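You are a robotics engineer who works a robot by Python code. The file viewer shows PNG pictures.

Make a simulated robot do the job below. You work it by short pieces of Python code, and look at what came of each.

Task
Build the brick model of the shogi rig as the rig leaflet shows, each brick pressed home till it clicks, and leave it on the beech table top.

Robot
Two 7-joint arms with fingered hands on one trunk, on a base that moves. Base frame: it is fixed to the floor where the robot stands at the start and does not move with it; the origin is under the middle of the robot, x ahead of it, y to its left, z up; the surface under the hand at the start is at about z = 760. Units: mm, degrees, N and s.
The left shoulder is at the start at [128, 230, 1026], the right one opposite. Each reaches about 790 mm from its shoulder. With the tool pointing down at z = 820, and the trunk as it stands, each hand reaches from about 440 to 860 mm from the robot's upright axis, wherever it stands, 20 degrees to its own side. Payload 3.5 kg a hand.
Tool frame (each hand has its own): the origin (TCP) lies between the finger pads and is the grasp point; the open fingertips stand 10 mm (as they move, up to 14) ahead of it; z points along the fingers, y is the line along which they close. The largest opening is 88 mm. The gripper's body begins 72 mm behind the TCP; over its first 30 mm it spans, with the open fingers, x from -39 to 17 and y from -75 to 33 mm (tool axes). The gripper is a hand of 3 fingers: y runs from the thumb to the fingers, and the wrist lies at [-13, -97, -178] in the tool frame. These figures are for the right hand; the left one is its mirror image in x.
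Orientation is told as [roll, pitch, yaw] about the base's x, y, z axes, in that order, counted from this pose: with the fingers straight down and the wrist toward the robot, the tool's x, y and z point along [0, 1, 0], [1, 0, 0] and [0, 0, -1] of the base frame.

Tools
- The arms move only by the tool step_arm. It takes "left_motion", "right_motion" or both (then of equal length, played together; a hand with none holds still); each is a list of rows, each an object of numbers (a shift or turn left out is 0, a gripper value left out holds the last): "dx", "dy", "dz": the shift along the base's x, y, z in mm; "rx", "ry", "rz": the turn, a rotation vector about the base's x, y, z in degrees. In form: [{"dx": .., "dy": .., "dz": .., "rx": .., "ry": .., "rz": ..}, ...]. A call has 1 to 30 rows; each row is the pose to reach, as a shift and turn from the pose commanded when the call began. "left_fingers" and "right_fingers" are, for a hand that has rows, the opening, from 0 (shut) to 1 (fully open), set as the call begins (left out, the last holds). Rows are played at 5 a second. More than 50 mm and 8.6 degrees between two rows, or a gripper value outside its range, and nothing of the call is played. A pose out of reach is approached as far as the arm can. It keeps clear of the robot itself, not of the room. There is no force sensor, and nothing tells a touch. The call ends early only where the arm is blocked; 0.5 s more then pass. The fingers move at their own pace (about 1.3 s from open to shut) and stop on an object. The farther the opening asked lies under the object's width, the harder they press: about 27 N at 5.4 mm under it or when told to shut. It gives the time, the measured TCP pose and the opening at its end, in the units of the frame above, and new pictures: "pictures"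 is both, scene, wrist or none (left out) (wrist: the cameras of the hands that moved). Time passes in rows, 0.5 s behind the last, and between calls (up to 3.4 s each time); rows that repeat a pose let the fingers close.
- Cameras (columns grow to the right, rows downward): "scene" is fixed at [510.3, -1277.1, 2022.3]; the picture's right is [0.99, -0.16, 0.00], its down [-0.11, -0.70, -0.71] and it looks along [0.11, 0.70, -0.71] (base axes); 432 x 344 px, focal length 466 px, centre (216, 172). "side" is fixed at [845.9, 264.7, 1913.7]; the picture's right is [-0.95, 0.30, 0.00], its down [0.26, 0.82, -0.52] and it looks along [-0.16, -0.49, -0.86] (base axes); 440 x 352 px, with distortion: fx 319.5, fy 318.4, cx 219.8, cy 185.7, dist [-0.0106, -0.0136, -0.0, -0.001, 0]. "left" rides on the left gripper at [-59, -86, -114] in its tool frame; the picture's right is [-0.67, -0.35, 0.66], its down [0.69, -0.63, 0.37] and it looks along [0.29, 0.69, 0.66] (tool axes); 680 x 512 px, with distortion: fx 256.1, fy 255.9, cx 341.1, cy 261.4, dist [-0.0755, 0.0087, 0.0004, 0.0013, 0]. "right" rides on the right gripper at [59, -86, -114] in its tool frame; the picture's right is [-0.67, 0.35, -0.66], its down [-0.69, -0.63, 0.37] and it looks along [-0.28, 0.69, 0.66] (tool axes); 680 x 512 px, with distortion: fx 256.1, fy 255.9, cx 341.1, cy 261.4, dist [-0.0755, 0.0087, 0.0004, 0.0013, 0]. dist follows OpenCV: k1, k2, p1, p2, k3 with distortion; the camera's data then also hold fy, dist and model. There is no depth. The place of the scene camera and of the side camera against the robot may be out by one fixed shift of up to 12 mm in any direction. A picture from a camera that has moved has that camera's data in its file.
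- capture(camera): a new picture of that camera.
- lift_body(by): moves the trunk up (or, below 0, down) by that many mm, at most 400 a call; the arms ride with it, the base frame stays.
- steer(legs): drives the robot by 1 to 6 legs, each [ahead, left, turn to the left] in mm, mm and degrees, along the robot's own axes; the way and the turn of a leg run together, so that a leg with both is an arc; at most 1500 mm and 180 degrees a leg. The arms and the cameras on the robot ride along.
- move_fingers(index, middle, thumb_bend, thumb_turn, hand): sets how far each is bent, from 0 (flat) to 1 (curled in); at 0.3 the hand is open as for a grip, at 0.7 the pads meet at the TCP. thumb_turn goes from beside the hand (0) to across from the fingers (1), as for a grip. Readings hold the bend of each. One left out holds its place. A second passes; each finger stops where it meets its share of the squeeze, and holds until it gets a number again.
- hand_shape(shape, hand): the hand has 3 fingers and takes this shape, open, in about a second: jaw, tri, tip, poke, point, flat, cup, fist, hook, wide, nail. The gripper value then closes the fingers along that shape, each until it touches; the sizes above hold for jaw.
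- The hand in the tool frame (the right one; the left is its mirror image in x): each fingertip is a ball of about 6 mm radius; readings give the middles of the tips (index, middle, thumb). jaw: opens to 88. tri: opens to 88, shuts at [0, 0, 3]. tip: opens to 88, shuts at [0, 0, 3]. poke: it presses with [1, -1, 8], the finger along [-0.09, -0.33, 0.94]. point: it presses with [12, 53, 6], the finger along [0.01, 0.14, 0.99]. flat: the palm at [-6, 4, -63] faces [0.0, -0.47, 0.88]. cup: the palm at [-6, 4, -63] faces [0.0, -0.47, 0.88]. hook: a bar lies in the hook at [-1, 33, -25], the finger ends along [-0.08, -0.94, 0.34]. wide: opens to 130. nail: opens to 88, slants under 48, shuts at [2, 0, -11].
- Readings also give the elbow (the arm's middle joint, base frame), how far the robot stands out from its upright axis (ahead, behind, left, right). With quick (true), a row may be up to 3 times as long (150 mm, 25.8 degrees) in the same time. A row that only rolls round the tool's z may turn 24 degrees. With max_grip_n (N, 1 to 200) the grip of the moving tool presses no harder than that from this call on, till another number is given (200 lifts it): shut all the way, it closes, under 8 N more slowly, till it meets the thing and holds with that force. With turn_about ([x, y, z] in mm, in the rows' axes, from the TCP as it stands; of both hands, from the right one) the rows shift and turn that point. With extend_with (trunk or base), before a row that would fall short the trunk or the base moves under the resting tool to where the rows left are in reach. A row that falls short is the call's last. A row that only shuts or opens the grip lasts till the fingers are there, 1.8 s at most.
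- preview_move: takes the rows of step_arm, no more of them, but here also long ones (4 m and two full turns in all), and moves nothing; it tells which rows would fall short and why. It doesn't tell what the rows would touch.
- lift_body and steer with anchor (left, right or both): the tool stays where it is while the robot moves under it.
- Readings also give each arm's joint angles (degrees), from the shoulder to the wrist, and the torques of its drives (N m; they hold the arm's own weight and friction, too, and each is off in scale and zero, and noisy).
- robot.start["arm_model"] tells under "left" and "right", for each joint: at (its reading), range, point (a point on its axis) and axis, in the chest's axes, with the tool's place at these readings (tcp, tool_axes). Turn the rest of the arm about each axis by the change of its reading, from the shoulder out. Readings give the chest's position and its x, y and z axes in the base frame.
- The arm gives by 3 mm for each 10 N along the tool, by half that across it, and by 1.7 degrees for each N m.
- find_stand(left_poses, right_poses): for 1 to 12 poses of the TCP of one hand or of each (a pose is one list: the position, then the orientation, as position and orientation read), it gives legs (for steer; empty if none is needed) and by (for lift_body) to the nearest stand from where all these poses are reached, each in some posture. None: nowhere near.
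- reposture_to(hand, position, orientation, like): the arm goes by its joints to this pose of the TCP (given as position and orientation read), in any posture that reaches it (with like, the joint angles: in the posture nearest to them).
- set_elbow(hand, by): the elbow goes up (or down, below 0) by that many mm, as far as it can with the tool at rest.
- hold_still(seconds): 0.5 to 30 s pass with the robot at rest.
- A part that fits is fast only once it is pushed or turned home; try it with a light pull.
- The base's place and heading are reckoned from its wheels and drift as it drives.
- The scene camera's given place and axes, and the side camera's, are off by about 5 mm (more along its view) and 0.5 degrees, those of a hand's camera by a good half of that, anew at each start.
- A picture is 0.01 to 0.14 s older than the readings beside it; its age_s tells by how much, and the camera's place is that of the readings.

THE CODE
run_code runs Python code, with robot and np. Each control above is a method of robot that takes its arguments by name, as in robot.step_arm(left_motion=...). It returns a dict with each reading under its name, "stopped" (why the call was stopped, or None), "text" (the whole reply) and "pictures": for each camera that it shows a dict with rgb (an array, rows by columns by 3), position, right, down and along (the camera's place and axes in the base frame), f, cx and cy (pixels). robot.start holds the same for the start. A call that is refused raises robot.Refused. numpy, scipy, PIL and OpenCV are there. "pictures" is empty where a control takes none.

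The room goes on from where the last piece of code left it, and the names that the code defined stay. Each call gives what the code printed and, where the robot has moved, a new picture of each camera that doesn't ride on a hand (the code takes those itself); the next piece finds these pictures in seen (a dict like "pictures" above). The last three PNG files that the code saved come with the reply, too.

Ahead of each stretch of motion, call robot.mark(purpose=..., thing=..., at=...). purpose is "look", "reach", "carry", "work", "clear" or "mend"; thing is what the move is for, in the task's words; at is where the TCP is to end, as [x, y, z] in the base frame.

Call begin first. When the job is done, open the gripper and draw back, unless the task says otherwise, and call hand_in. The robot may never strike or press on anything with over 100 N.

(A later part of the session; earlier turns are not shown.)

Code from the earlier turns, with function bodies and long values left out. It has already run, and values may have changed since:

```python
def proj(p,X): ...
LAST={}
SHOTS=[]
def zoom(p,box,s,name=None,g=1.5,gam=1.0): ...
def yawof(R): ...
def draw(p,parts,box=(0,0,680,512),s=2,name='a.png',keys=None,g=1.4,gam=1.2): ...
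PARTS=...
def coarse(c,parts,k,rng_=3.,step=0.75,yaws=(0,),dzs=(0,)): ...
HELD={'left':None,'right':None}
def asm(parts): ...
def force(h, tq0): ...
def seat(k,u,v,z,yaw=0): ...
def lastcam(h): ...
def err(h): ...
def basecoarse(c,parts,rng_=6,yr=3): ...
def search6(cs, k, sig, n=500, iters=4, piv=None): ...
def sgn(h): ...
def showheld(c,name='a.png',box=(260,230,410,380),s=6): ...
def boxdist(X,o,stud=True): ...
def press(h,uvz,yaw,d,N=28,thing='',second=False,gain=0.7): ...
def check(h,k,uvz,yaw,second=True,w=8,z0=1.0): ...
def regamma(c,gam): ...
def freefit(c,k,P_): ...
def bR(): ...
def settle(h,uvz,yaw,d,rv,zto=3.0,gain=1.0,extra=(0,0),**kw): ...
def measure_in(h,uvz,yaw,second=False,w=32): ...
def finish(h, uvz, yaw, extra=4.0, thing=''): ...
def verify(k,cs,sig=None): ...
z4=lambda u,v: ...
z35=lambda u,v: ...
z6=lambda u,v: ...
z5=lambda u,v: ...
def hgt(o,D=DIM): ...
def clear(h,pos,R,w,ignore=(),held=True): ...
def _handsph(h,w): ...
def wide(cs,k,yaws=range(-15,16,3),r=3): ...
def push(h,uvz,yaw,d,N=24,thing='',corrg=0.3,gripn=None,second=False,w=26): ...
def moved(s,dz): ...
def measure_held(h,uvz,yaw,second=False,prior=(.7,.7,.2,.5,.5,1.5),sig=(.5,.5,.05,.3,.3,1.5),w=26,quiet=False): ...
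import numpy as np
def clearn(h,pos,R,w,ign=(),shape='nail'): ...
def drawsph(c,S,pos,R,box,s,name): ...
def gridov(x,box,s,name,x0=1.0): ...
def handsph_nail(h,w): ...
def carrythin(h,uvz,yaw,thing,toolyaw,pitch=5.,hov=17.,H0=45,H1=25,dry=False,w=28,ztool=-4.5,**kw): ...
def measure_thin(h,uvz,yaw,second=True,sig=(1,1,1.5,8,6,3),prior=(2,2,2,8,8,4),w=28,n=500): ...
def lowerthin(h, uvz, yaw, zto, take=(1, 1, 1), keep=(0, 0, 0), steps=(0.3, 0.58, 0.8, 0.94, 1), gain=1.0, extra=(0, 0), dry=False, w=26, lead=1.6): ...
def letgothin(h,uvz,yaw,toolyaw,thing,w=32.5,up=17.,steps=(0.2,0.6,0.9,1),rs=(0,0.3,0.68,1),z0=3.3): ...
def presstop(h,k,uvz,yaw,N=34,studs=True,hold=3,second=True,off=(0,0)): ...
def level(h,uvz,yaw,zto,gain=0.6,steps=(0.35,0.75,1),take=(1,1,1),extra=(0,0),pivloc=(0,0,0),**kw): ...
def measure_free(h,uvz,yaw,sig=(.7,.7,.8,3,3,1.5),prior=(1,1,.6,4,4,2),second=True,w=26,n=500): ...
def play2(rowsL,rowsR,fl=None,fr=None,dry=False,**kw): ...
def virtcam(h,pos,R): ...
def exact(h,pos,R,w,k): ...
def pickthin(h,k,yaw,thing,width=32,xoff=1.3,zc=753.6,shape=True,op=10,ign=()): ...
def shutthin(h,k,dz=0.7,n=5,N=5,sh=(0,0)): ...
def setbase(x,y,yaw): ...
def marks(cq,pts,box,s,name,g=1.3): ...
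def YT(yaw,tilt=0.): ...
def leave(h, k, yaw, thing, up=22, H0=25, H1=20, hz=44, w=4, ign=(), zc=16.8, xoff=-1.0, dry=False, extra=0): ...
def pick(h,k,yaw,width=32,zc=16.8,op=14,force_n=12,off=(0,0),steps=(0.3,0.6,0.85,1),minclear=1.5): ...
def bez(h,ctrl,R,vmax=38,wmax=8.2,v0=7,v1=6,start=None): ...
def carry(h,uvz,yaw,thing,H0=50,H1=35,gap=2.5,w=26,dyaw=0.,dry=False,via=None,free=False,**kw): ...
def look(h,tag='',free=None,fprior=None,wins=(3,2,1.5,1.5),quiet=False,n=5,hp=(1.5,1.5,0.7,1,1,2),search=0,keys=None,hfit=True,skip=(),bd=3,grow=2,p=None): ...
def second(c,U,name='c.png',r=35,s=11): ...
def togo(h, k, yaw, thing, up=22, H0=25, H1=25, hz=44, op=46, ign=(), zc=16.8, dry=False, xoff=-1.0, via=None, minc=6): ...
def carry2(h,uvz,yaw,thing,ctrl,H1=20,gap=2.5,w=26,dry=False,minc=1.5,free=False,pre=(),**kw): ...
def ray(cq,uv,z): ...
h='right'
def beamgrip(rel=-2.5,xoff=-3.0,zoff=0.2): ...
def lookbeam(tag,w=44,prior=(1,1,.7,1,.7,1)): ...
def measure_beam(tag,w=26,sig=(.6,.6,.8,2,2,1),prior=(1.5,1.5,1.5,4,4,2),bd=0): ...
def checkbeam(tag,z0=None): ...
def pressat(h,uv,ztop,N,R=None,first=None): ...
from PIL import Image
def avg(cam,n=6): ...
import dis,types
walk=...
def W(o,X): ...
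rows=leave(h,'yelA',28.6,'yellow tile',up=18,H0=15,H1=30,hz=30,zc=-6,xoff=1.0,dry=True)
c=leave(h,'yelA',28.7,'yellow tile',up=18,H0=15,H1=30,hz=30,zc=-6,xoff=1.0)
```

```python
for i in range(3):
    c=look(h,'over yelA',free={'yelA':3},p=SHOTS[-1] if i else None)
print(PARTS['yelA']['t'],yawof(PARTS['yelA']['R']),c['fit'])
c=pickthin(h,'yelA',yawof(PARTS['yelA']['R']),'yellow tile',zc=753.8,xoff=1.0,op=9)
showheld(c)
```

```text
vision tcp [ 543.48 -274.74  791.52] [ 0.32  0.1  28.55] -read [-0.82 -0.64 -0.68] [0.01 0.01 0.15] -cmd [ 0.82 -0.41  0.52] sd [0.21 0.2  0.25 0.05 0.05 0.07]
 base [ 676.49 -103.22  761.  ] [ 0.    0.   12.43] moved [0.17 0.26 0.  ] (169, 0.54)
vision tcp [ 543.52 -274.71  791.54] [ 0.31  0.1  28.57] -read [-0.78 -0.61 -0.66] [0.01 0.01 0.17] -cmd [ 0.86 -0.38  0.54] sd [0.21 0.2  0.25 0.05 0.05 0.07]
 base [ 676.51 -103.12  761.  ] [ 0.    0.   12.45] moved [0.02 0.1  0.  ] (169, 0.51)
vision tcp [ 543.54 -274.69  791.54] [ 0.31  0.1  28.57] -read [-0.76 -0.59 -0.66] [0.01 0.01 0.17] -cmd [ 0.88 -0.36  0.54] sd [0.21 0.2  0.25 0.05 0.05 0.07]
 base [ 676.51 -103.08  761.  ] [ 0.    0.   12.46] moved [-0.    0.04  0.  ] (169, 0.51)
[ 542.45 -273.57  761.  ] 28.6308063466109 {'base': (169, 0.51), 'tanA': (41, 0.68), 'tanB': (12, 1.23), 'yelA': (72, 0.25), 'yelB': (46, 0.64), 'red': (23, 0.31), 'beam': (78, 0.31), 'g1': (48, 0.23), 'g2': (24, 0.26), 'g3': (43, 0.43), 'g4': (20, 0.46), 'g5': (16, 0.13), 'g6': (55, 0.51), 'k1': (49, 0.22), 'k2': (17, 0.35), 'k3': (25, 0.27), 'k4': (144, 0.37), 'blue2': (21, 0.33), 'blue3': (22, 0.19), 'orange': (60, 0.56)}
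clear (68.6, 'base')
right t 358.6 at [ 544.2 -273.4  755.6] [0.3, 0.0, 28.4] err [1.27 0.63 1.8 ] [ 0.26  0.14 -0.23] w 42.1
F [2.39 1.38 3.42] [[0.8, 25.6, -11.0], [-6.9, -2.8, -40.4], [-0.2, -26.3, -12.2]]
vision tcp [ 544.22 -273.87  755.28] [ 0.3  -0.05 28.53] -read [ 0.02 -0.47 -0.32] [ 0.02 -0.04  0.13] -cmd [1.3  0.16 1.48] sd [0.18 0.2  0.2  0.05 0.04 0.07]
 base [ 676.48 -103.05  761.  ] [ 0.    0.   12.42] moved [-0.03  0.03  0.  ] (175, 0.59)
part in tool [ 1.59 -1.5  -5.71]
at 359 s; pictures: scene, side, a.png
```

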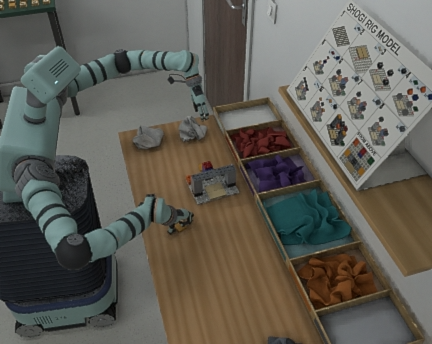

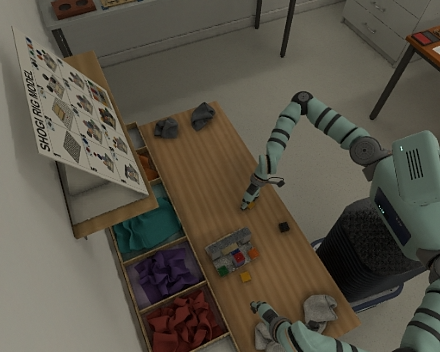

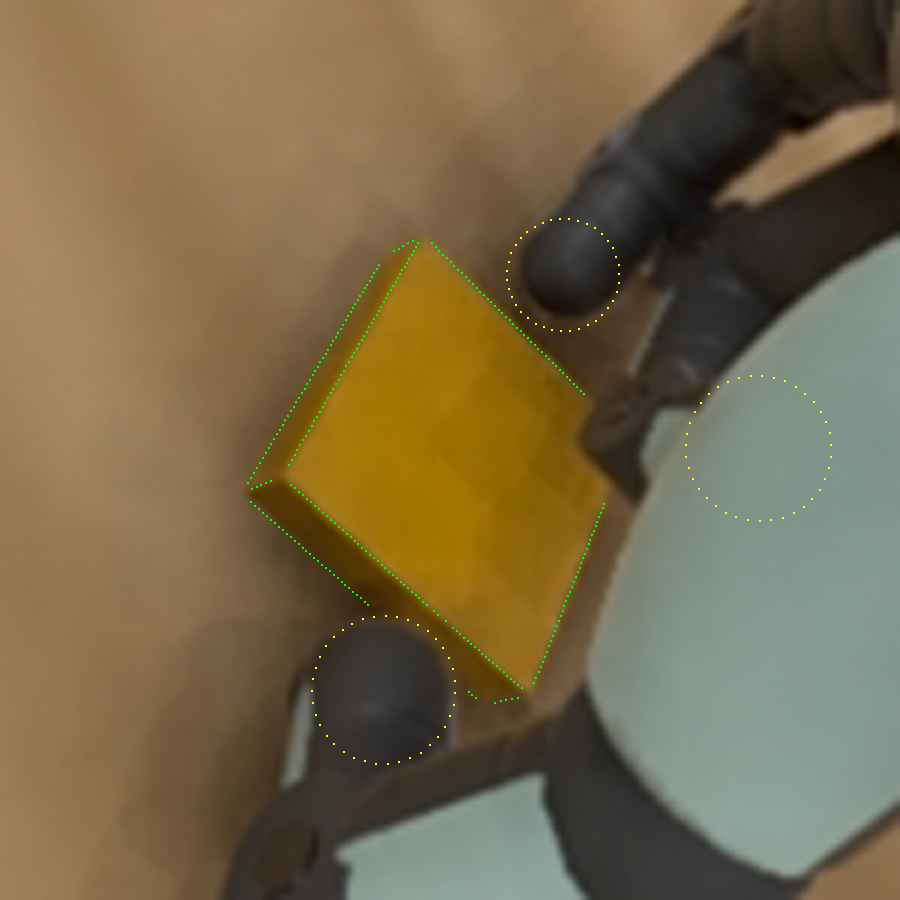

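```python
for s in SHOTS:
    t=s['tag']
    if any(t.startswith(a) for a in('tan','green','red','beam')) and ('closed' in t or 'hover' in t):
        print(t,s['tips'][[0,2]].tolist(),np.round(s['tcp'][0],1) )
ims=[]
for s in SHOTS:
    if s['tag'] in('green hover','red hover','tanB hover'): ims.append(np.array(zoom(s,(260,230,410,380),3)))
print(len(ims));ims=ims[:8]
while len(ims)%4: ims.append(ims[-1]*0)
Image.fromarray(np.vstack([np.hstack(ims[i:i+4]) for i in range(0,len(ims),4)])).save('a.png')
```

```text
tanB closed [[1.4, 19.6, -11.4], [1.2, -20.9, -11.6]] [462.3   9.2 754.7]
green closed [[0.4, 19.5, -11.1], [1.0, -21.0, -12.2]] [ 729.4 -424.7  756. ]
green hover [[2.1, 18.1, -10.3], [2.2, -21.3, -11.7]] [729.8 -43.3 784. ]
green hover [[2.1, 18.1, -10.3], [2.2, -21.3, -11.7]] [734.  -42.2 770.5]
green hover [[2.1, 18.1, -10.3], [2.2, -21.3, -11.7]] [732.4 -40.6 770.1]
red closed [[-0.9, 19.3, -11.5], [-2.0, -22.8, -12.5]] [723.1  56.9 755. ]
red hover [[-0.9, 18.2, -9.5], [-1.5, -21.2, -11.1]] [668.4 -55.4 837.3]
red hover [[-3.4, 9.5, -10.9], [-2.3, -14.5, -11.0]] [672.4 -58.5 831.7]
beam closed [[0.3, 18.7, -11.5], [0.8, -20.3, -12.2]] [594.   65.9 754.4]
beam hover [[1.0, 18.5, -10.1], [0.8, -20.9, -11.7]] [592.9  65.1 784.1]
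beam hover [[3.6, 4.4, -10.1], [2.3, -5.9, -11.0]] [ 681.6 -120.1  878.2]
beam hover [[6.0, 16.9, 2.6], [-0.6, -22.0, 1.7]] [ 673.2 -117.2  859.2]
beam hover [[4.6, 17.8, 2.4], [-0.1, -22.7, 2.7]] [ 674.9 -118.7  853.3]
beam hover [[4.6, 17.8, 2.4], [0.8, -22.3, 3.7]] [ 675.4 -118.9  853.1]
5
at 359 s; pictures: a.png
```

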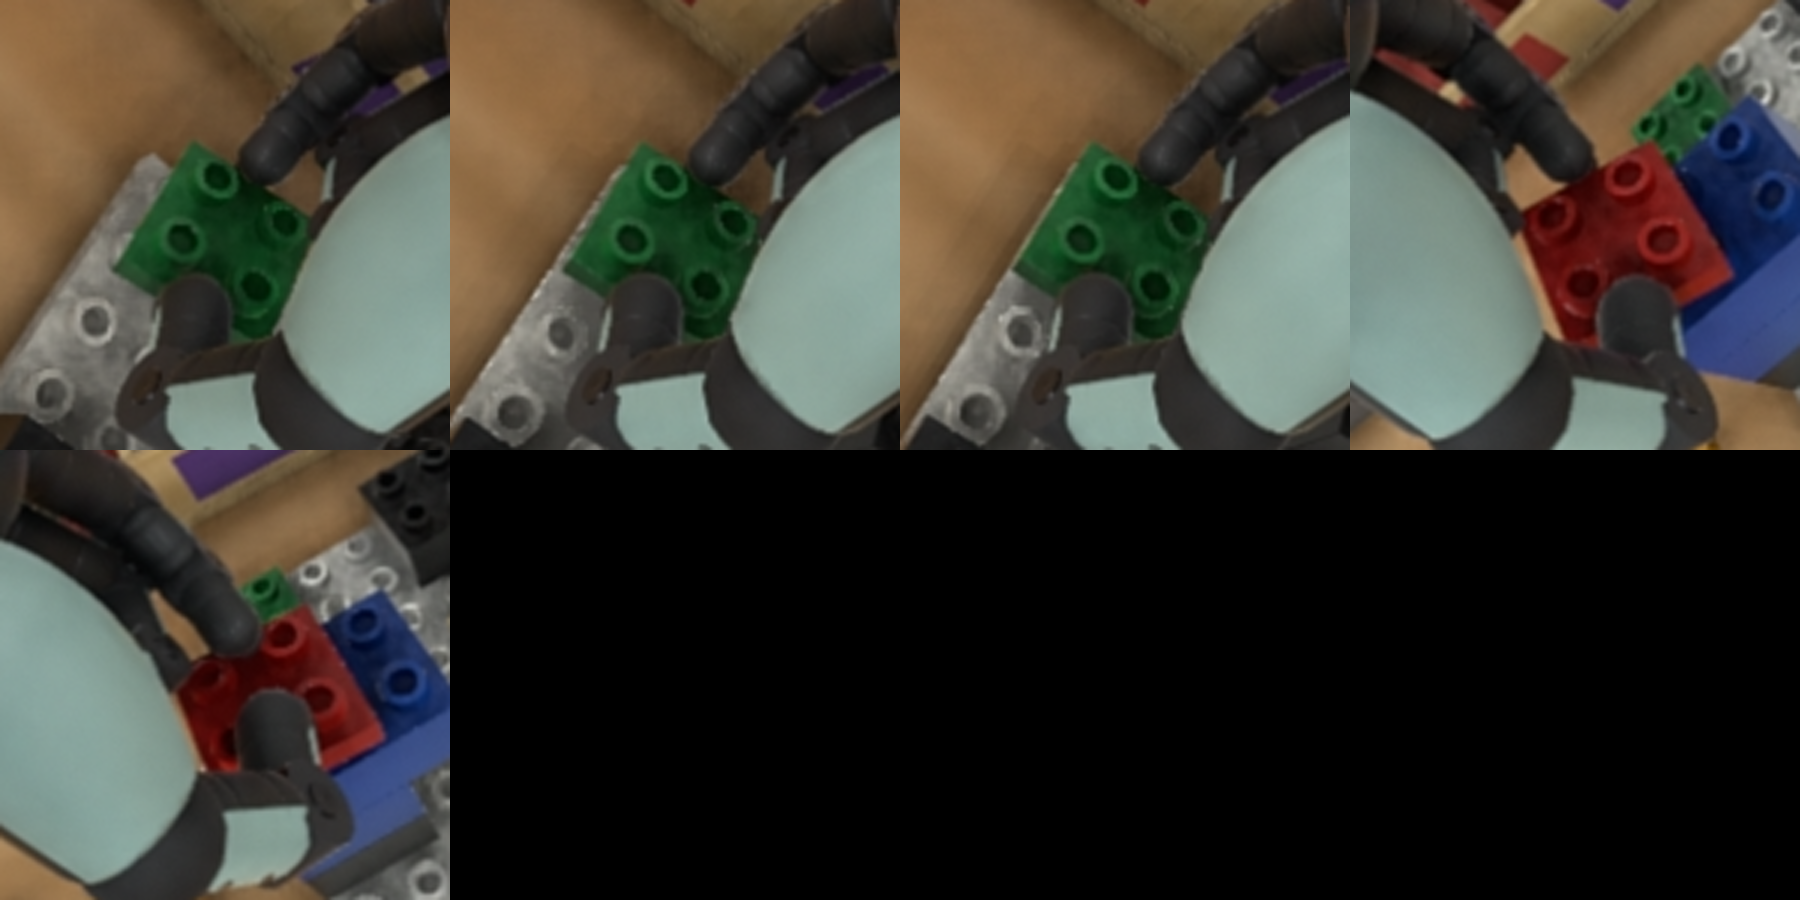

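```python
c=shutthin(h,'yelA',dz=0.5,N=5,sh=(0.3,-0.5))
showheld(c);print(HELD[h])
U=(-64,-16,89.6)
byaw=yawof(bR());print(byaw)
rows=carrythin(h,U,0,'yellow tile',byaw,pitch=0,hov=11,H0=95,H1=30,dry=True,ztool=-1.5)
for p_,R_ in rows: print(np.round(p_,1),clear(h,p_,R_,28))
```

```text
right t 360.1 at [ 542.6 -273.7  755.7] [0.3, 0.0, 28.4] err [0.25 0.3  2.4 ] [ 0.26  0.14 -0.23] w 28.0
F [4.98 1.33 1.59] [[2.0, 18.7, -10.5], [-7.3, -2.8, -43.7], [1.0, -20.4, -11.8]]
vision tcp [ 543.55 -272.93  754.58] [ 0.32 -0.07 28.51] -read [ 0.95  0.77 -1.12] [ 0.05 -0.06  0.11] -cmd [1.21 1.07 1.28] sd [0.17 0.2  0.2  0.05 0.05 0.07]
 base [ 676.47 -103.15  761.  ] [ 0.   0.  12.4] moved [-0.01 -0.1   0.  ] (174, 0.55)
 held fit {'yelA': (66, 0.32)} {'yelA': array([0.85, 0.17, 0.87, 0.83, 0.92, 0.59])}
in hand yelA [ 1.09 -1.46 -6.95] rot [-1.01  0.74  0.12]
('yelA', array([ 1.09, -1.46, -6.95]), array([[ 0.  ,  1.  ,  0.02],
       [ 1.  , -0.  ,  0.01],
       [ 0.01,  0.02, -1.  ]]))
12.404768502481902
clear [(77.5, 'base'), (81.0, 'base'), (85.1, 'base'), (81.7, 'beam'), (65.0, 'beam'), (45.4, 'beam'), (26.5, 'beam'), (27.8, 'beam'), (27.0, 'beam'), (22.4, 'beam'), (16.7, 'beam'), (14.7, 'beam')] every row is in reach 13
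[ 542.3 -274.   758.3] (74.4, 'base')
[ 542.3 -274.   767.3] (77.5, 'base')
[ 542.6 -273.5  776.7] (81.0, 'base')
[ 544.6 -269.9  794.6] (85.1, 'base')
[ 550.9 -258.3  818.6] (81.7, 'beam')
[ 562.5 -237.1  842.3] (65.0, 'beam')
[ 576.5 -211.3  859.9] (45.4, 'beam')
[ 591.  -184.8  871.3] (26.5, 'beam')
[ 603.1 -162.6  876.4] (27.8, 'beam')
[ 612.3 -145.7  876.5] (27.0, 'beam')
[ 617.9 -135.4  872. ] (22.4, 'beam')
[ 619.1 -133.3  866.5] (16.7, 'beam')
[ 619.1 -133.3  864.5] (14.7, 'beam')
at 360 s; pictures: scene, side, a.png
```

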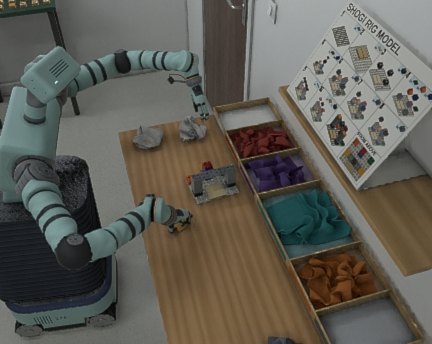

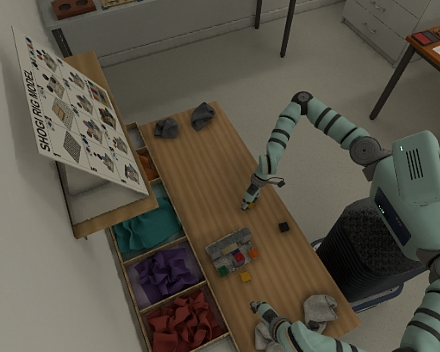

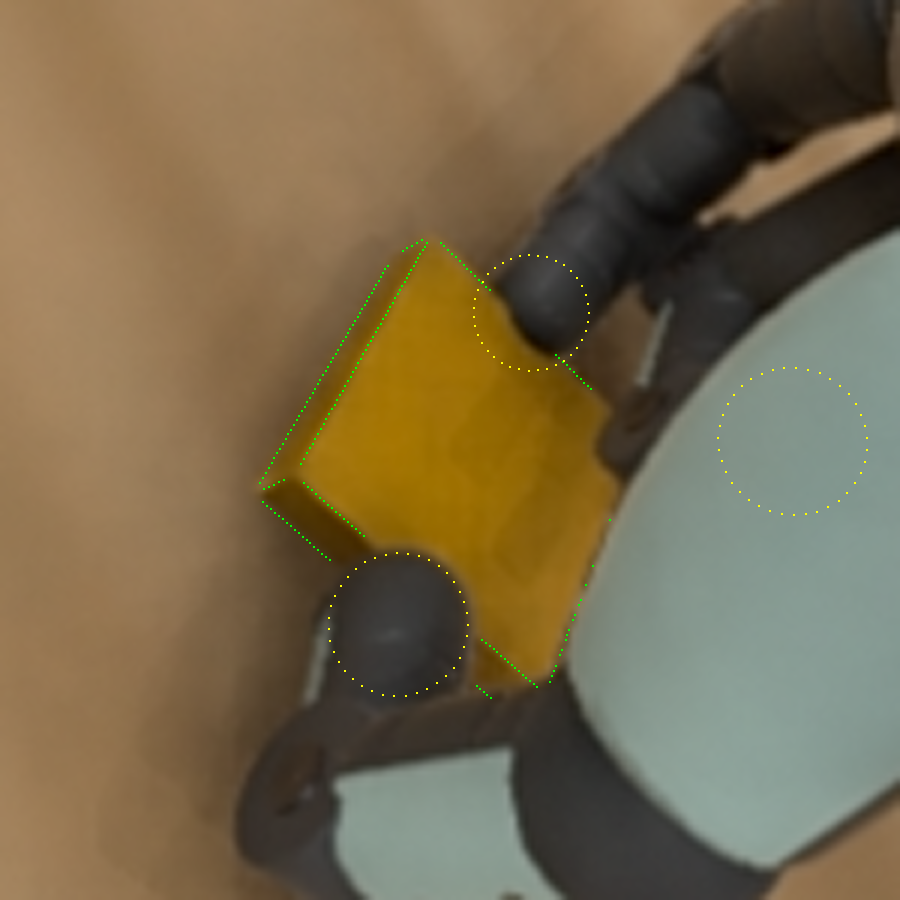

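```python
HELD[h]=(HELD[h][0],HELD[h][1]*[1,1,0]+[0,0,-3.0],HELD[h][2])
c,d,rv=carrythin(h,U,0,'yellow tile',byaw,pitch=0,hov=11,H0=95,H1=22,ztool=-1.5,sig=(1,1,2,12,6,3),prior=(2,2,3,12,8,4))
showheld(c);second(c,U);print(HELD[h][1],LAST['t'])
```

```text
clear [(77.5, 'base'), (81.5, 'base'), (85.6, 'base'), (76.0, 'beam'), (56.6, 'beam'), (29.2, 'beam'), (19.1, 'beam'), (21.3, 'beam'), (19.1, 'beam'), (14.0, 'beam'), (12.0, 'beam')] every row is in reach 12
right t 363.6 at [ 618.4 -135.   864.8] [0.0, 0.2, 12.6] err [-0.66 -1.72  0.3 ] [-0.04  0.2   0.2 ] w 27.1
[[2.0, 18.7, -10.5], [-7.2, -3.0, -47.5], [1.0, -20.4, -11.8]]
vision tcp [ 617.21 -135.23  865.93] [-0.06  0.16 12.69] -read [-1.19 -0.23  1.13] [-0.04 -0.05  0.09] -cmd [-1.86 -1.95  1.43] sd [0.33 0.44 0.21 0.07 0.06 0.12]
 base [ 675.72 -103.15  761.  ] [ 0.    0.   12.62] moved [-0.75 -0.    0.  ] (134, 0.25)
 multi yelA [(63, 0.16), (31, 0.39)] sd [0.27 0.25 0.24 0.81 0.94 0.9 ]
in hand yelA [-0.3   0.28 -3.03] rot [-8.61 -7.2   2.35]
REL bottom [ 0.17 -2.81 18.36] top [-0.64 -1.88 18.24] rot(base axes) [-8.5  -7.21  1.89]
[-0.3   0.28 -3.03] 363.6
at 364 s; pictures: scene, side, a.png, c.png
```

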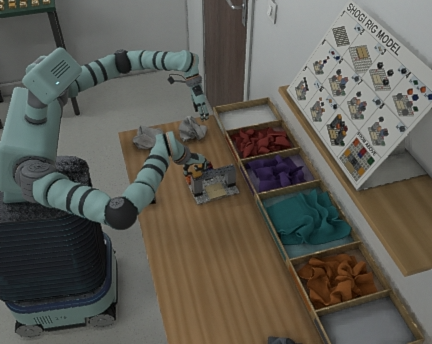

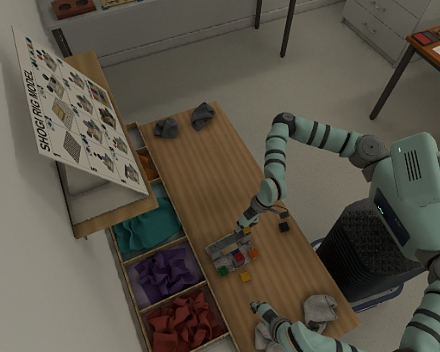

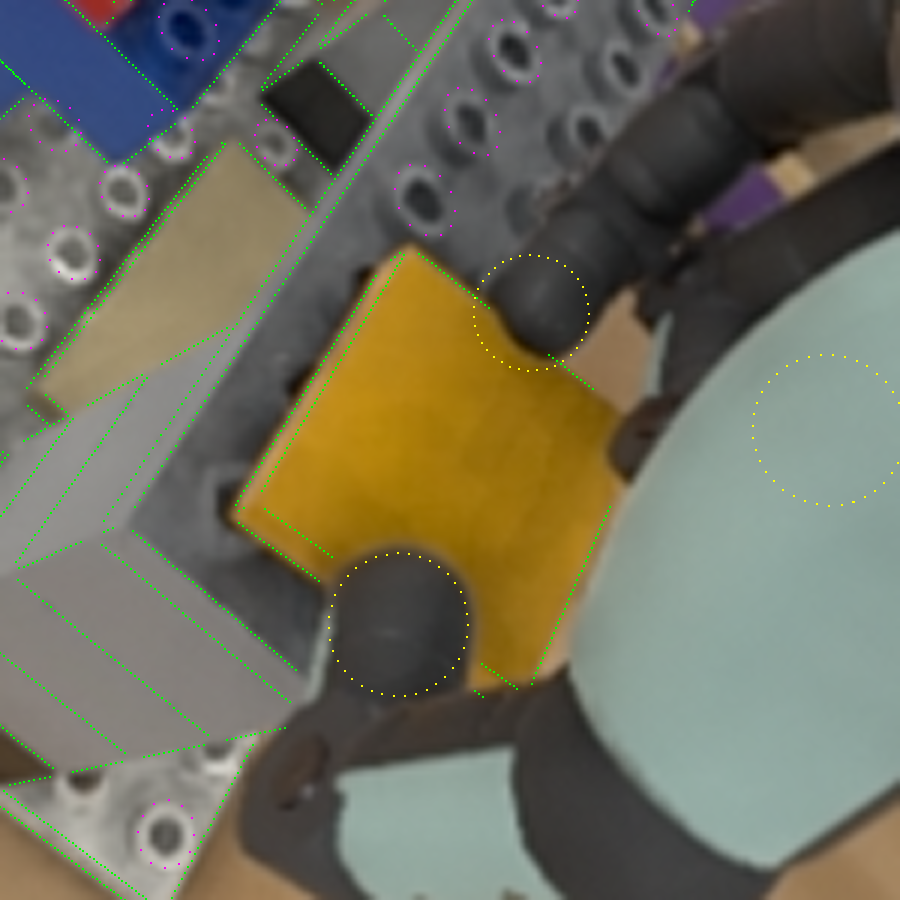

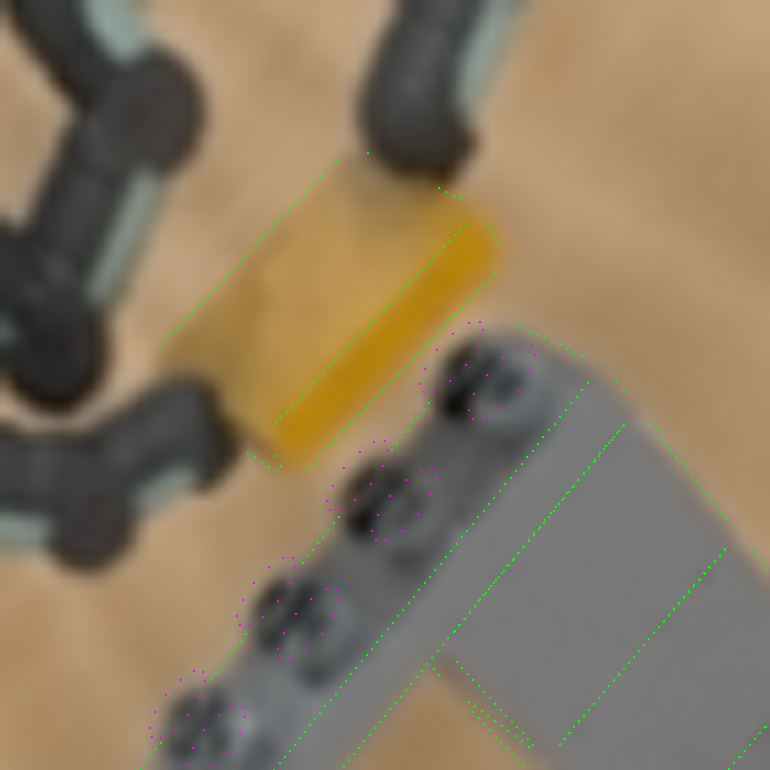

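```python
lowerthin(h,U,0,5.2,gain=0.9)
c,d,rv=measure_thin(h,U,0,sig=(.7,.7,1,4,4,2))
showheld(c);second(c,U);print(HELD[h][1],LAST['t'])
```

```text
turn [ 6.72  8.89 -1.89] shift [  0.19   1.78 -13.04] [(9.9, 'beam'), (5.0, 'beam'), (2.0, 'beam'), (0.2, 'beam'), (-0.6, 'beam')] every row is in reach
right t 364.7 at [ 616.9 -131.   852.7] [8.2, 7.2, 11.3] err [-0.91 -0.6   1.23] [-0.16 -0.19  0.27] w 27.1
F [ 1.25 -0.21 -1.06] [[2.0, 18.7, -10.5], [-7.2, -3.0, -47.5], [1.0, -20.4, -11.8]]
vision tcp [ 616.1  -130.81  852.68] [ 8.2   7.23 11.37] -read [-0.8   0.19 -0.02] [-0.01  0.03  0.07] -cmd [-1.71 -0.4   1.21] sd [0.33 0.42 0.2  0.08 0.07 0.09]
 base [ 675.37 -103.26  761.  ] [ 0.    0.   12.53] moved [-0.35 -0.11  0.  ] (105, 0.26)
 multi yelA [(63, 0.14), (30, 0.4)] sd [0.24 0.24 0.28 0.86 0.94 0.88]
in hand yelA [-0.14  0.12 -3.25] rot [-8.29 -6.93  2.73]
REL bottom [0.67 1.35 5.24] top [0.66 1.33 5.24] rot(base axes) [ 0.18 -0.03  0.52]
[-0.14  0.12 -3.25] 364.7
at 365 s; pictures: scene, side, a.png, c.png
```

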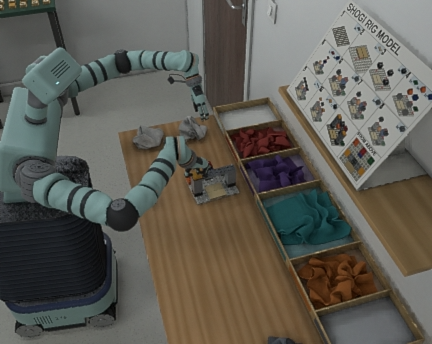

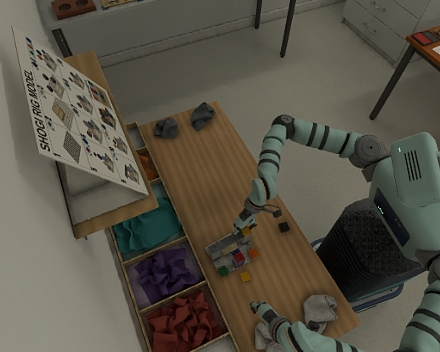

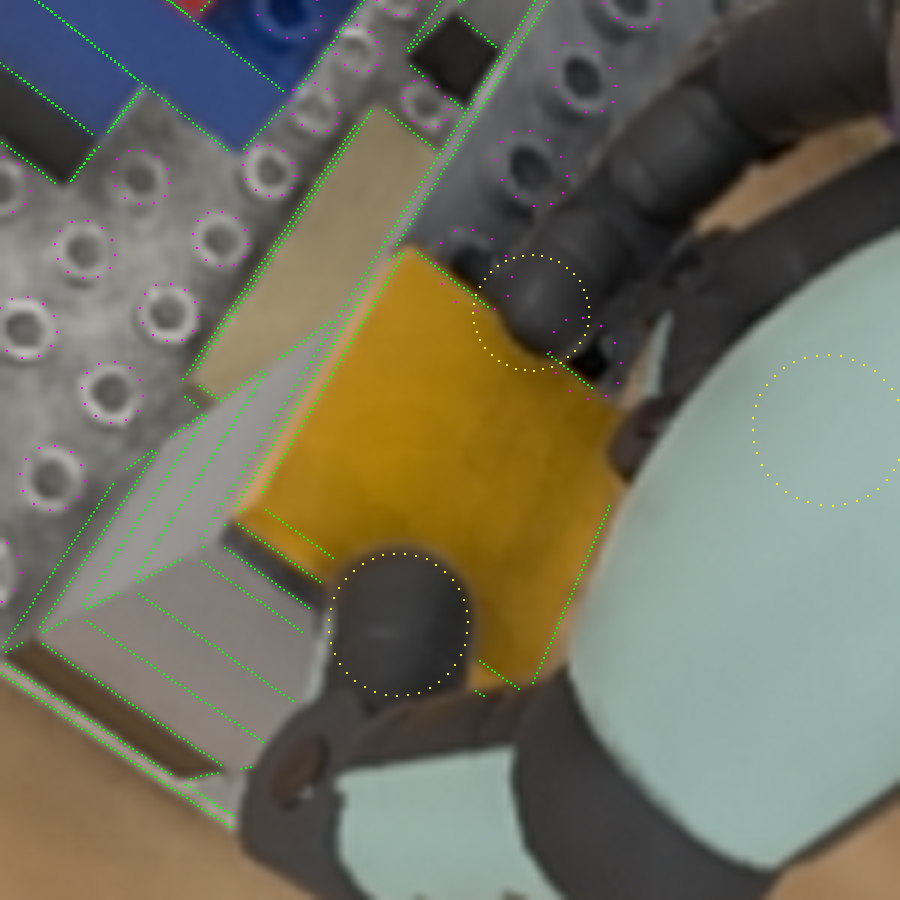

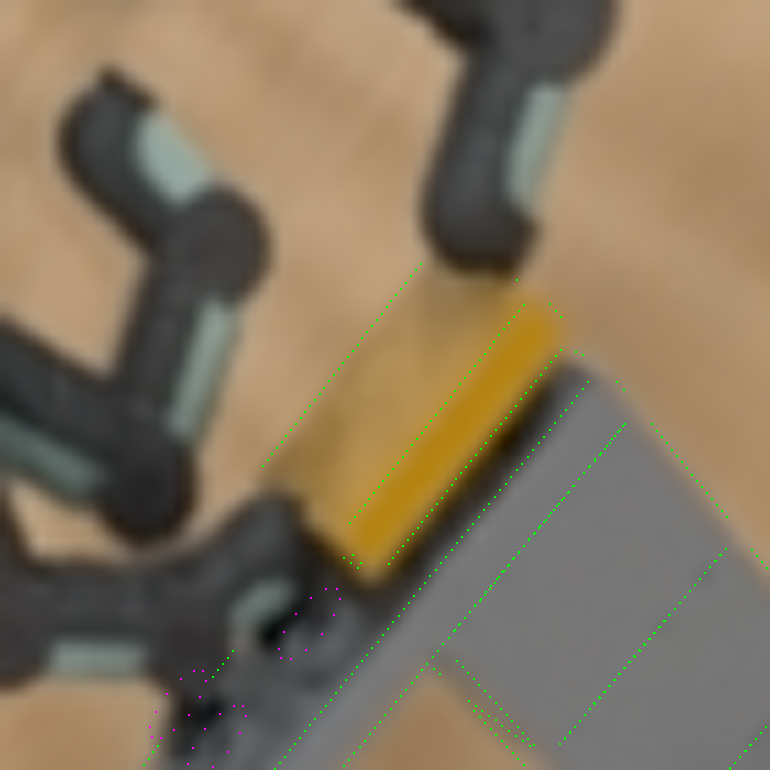

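```python
lowerthin(h,U,0,3.2,take=(0,0,0.8),gain=0.7,steps=(0.3,0.7,1),lead=2.5)
c,d,rv=measure_thin(h,U,0,sig=(.5,.5,.8,3,3,1.5))
showheld(c);second(c,U);print(HELD[h][1],LAST['t'])
```

```text
turn [-0.   -0.   -0.42] shift [-0.25 -1.01 -2.04] [(-1.2, 'beam'), (-2.0, 'beam'), (-2.7, 'beam')] every row is in reach
right t 365.5 at [ 617.6 -130.4  850.7] [8.3, 7.4, 10.8] err [0.04 1.01 1.26] [-0.11  0.03  0.18] w 27.1
F [-2.77 -0.72  2.59] [[2.0, 18.7, -10.5], [-7.2, -3.0, -47.5], [1.0, -20.4, -11.8]]
vision tcp [ 616.36 -131.44  851.25] [ 8.23  7.32 10.84] -read [-1.24 -1.04  0.55] [-0.05 -0.09  0.05] -cmd [-1.21 -0.03  1.81] sd [0.32 0.41 0.19 0.08 0.07 0.08]
 base [ 675.27 -103.22  761.  ] [ 0.    0.   12.48] moved [-0.11  0.04  0.  ] (107, 0.28)
 multi yelA [(71, 0.21), (28, 0.3)] sd [0.25 0.23 0.29 0.89 0.94 0.85]
in hand yelA [-0.25  0.1  -3.27] rot [-8.6  -7.04  2.52]
REL bottom [0.86 0.45 3.82] top [0.86 0.46 3.82] rot(base axes) [-0.12 -0.01 -0.17]
[-0.25  0.1  -3.27] 365.5
at 366 s; pictures: scene, side, a.png, c.png
```

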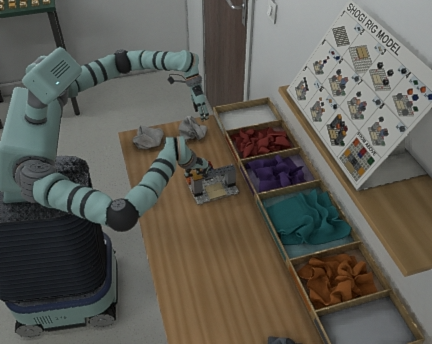

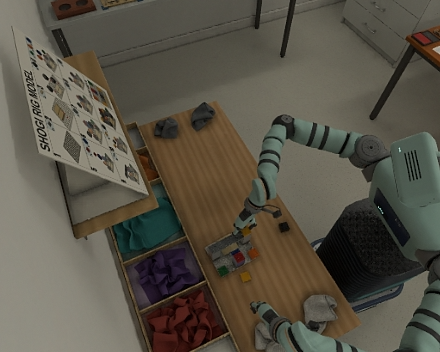

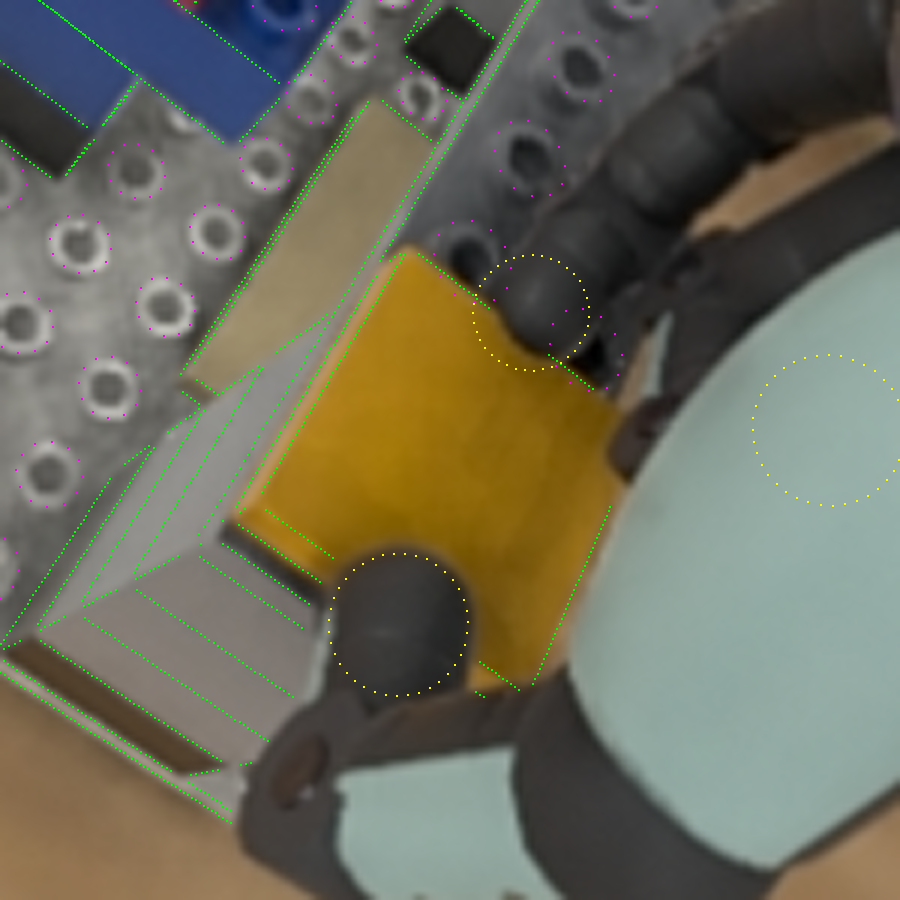

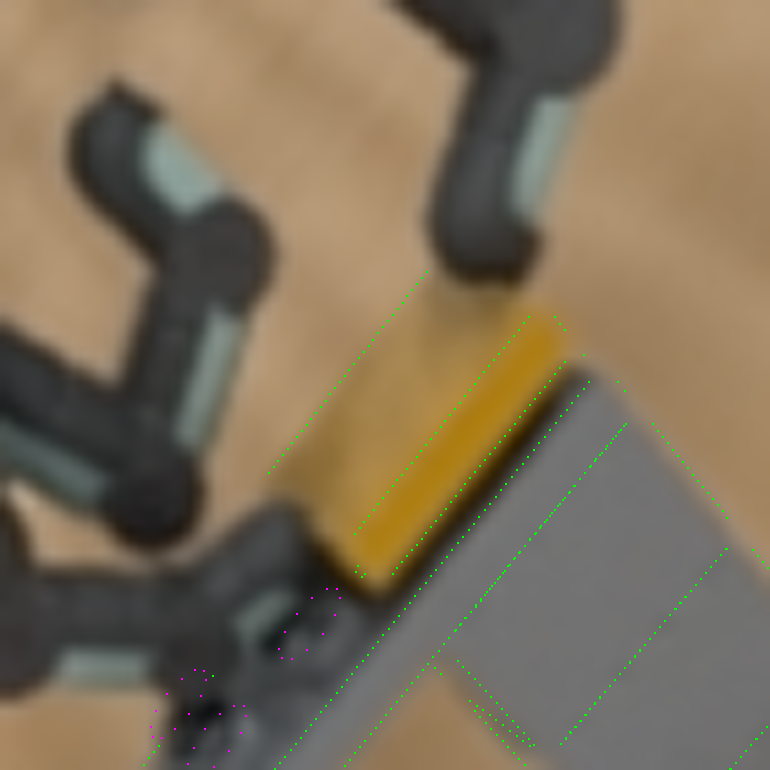

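```python
lowerthin(h,U,0,3.0,take=(0,0,0),gain=0.9,steps=(0.5,1),lead=2)
c,d,rv=measure_thin(h,U,0,sig=(.5,.5,.8,3,3,1.5))
showheld(c);second(c,U);print(HELD[h][1],LAST['t'])
```

```text
turn [-0. -0. -0.] shift [-0.67 -0.57 -0.82] [(-3.1, 'beam'), (-3.5, 'beam')] every row is in reach
right t 366.1 at [ 616.7 -132.4  850.2] [8.3, 7.3, 10.8] err [-0.19 -0.42  1.58] [-0.09 -0.07  0.18] w 27.1
F [0.58 0.01 3.59] [[2.0, 18.7, -10.5], [-7.2, -3.0, -47.5], [1.0, -20.4, -11.8]]
vision tcp [ 615.67 -132.08  850.05] [ 8.29  7.27 10.84] -read [-1.03  0.32 -0.15] [-0.   -0.03  0.04] -cmd [-1.22 -0.1   1.43] sd [0.32 0.4  0.19 0.08 0.07 0.08]
 base [ 675.16 -103.12  761.  ] [ 0.    0.   12.35] moved [-0.11  0.1   0.  ] (105, 0.24)
 multi yelA [(69, 0.13), (31, 0.33)] sd [0.24 0.22 0.28 0.89 0.99 0.82]
in hand yelA [-0.33  0.12 -3.57] rot [-8.48 -7.73  2.57]
REL bottom [ 0.23 -0.42  2.9 ] top [ 0.15 -0.43  2.9 ] rot(base axes) [ 0.06 -0.76 -0.11]
[-0.33  0.12 -3.57] 366.1
at 366 s; pictures: scene, side, a.png, c.png
```

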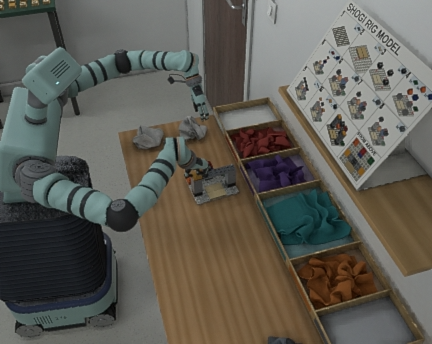

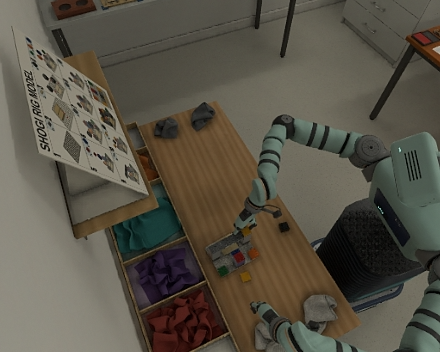

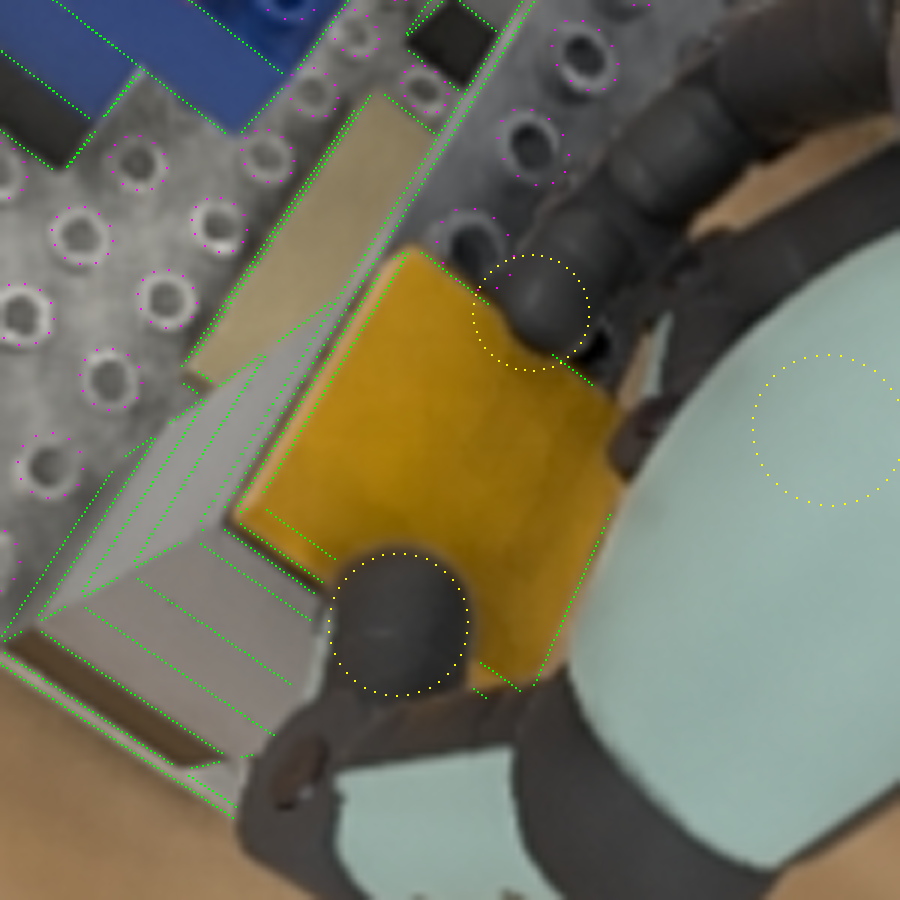

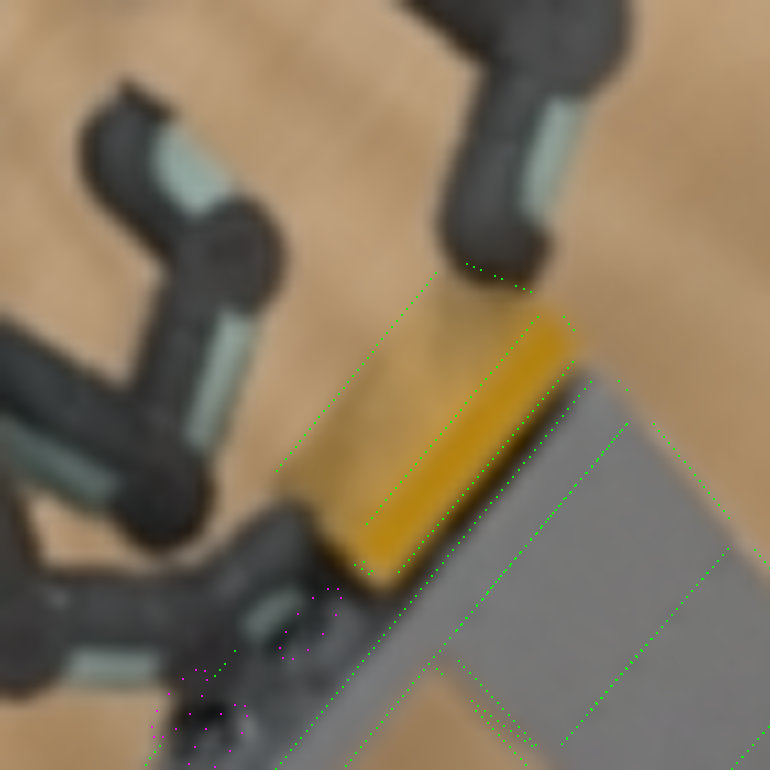

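```python
c,d,rv=letgothin(h,U,0,yawof(bR()),'yellow tile',w=32.5,up=15)
showheld(c);second(c,U)
```

```text
[(-1.3, 'beam'), (4.8, 'beam'), (9.9, 'beam'), (12.1, 'beam')] [ 616.74 -134.13  861.6 ]
right t 367.5 at [ 617.2 -134.1  862. ] [0.0, -0.3, 12.5] err [0.46 0.03 0.4 ] [ 0.06 -0.29  0.15] w 31.5
vision tcp [ 616.3  -133.79  862.25] [-0.02 -0.17 12.6 ] -read [-0.9   0.31  0.25] [-0.05  0.12  0.1 ] -cmd [-0.43  0.34  0.65] sd [0.34 0.45 0.21 0.07 0.07 0.12]
 base [ 674.48 -103.61  761.  ] [ 0.    0.   12.56] moved [-0.68 -0.5   0.  ] (125, 0.3)
 multi yelA [(78, 0.36), (34, 0.46)] sd [0.22 0.12 0.25 0.78 0.78 0.48]
rel [ 0.11 -0.22  3.85] [-0.85 -4.76 -0.37]
at 367 s; pictures: scene, side, a.png, c.png
```

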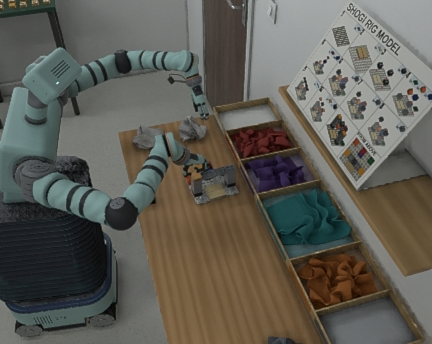

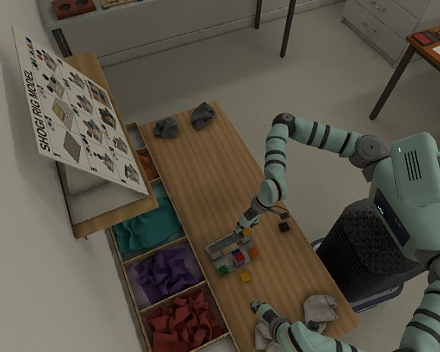

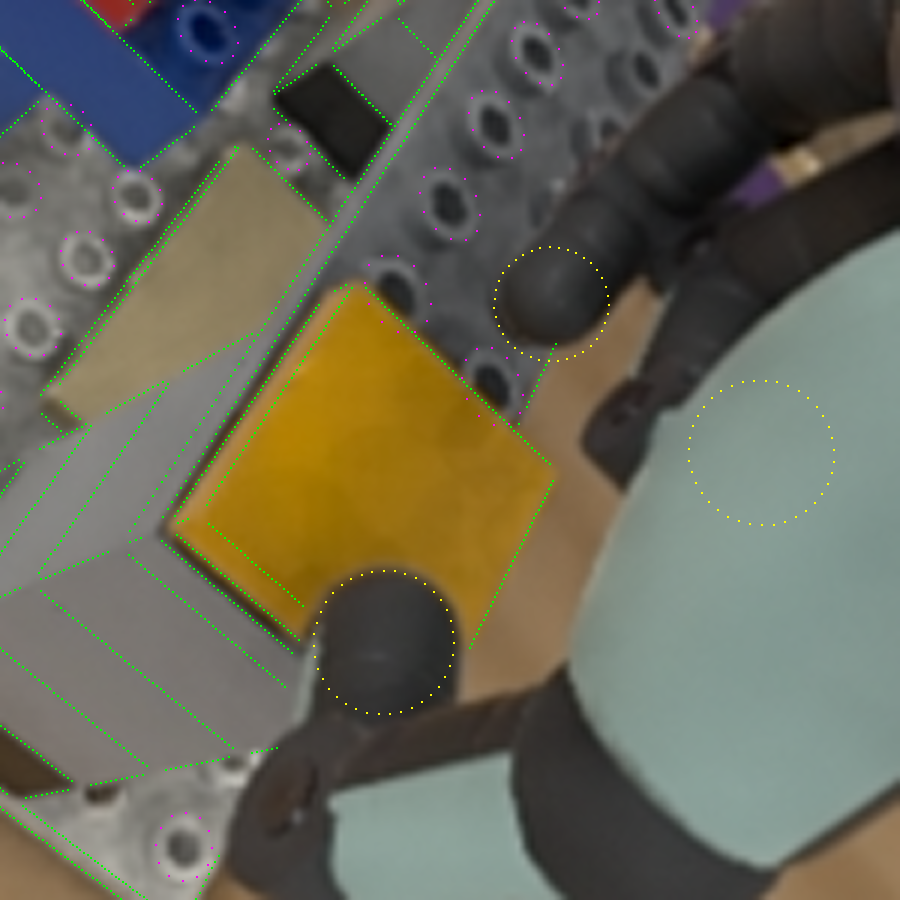

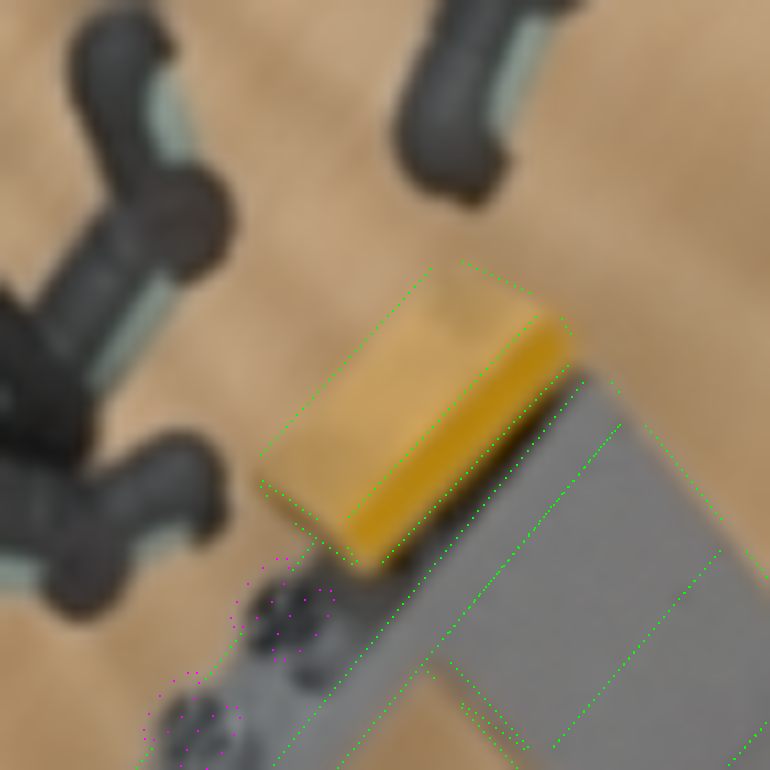

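```python
c,d,rv=presstop(h,'yelA',U,0,N=33,studs=False,hold=3,off=(1.0,0))
showheld(c);second(c,U)
```

```text
w 0.1 [[4.5, 1.9, -11.0], [-6.9, -3.1, -42.3], [1.7, -5.3, -12.5]] home tcp 851.0
right t 371.3 at [ 616.8 -134.7  850.8] [0.4, -1.0, 12.4] err [-0.56  0.1  11.69] [ 0.61 -0.89  0.05] w 0.1
F [ 6.65  1.02 32.63] [[4.5, 1.9, -11.0], [-6.5, -2.5, -48.5], [1.7, -5.3, -12.5]]
vision tcp [ 615.47 -135.59  850.27] [ 0.3  -0.93 12.4 ] -read [-1.33 -0.89 -0.53] [-0.12  0.05 -0.  ] -cmd [-1.89 -0.79 11.16] sd [0.36 0.46 0.2  0.07 0.07 0.13]
 base [ 674.27 -103.75  761.  ] [ 0.    0.   12.51] moved [-0.21 -0.14  0.  ] (136, 0.31)
 multi yelA [(36, 0.17), (21, 0.11)] sd [0.29 0.15 0.28 0.71 0.73 0.62]
rel [ 0.16 -0.16 -0.53] [ 0.15  0.17 -0.03]
at 371 s; pictures: scene, side, a.png, c.png
```

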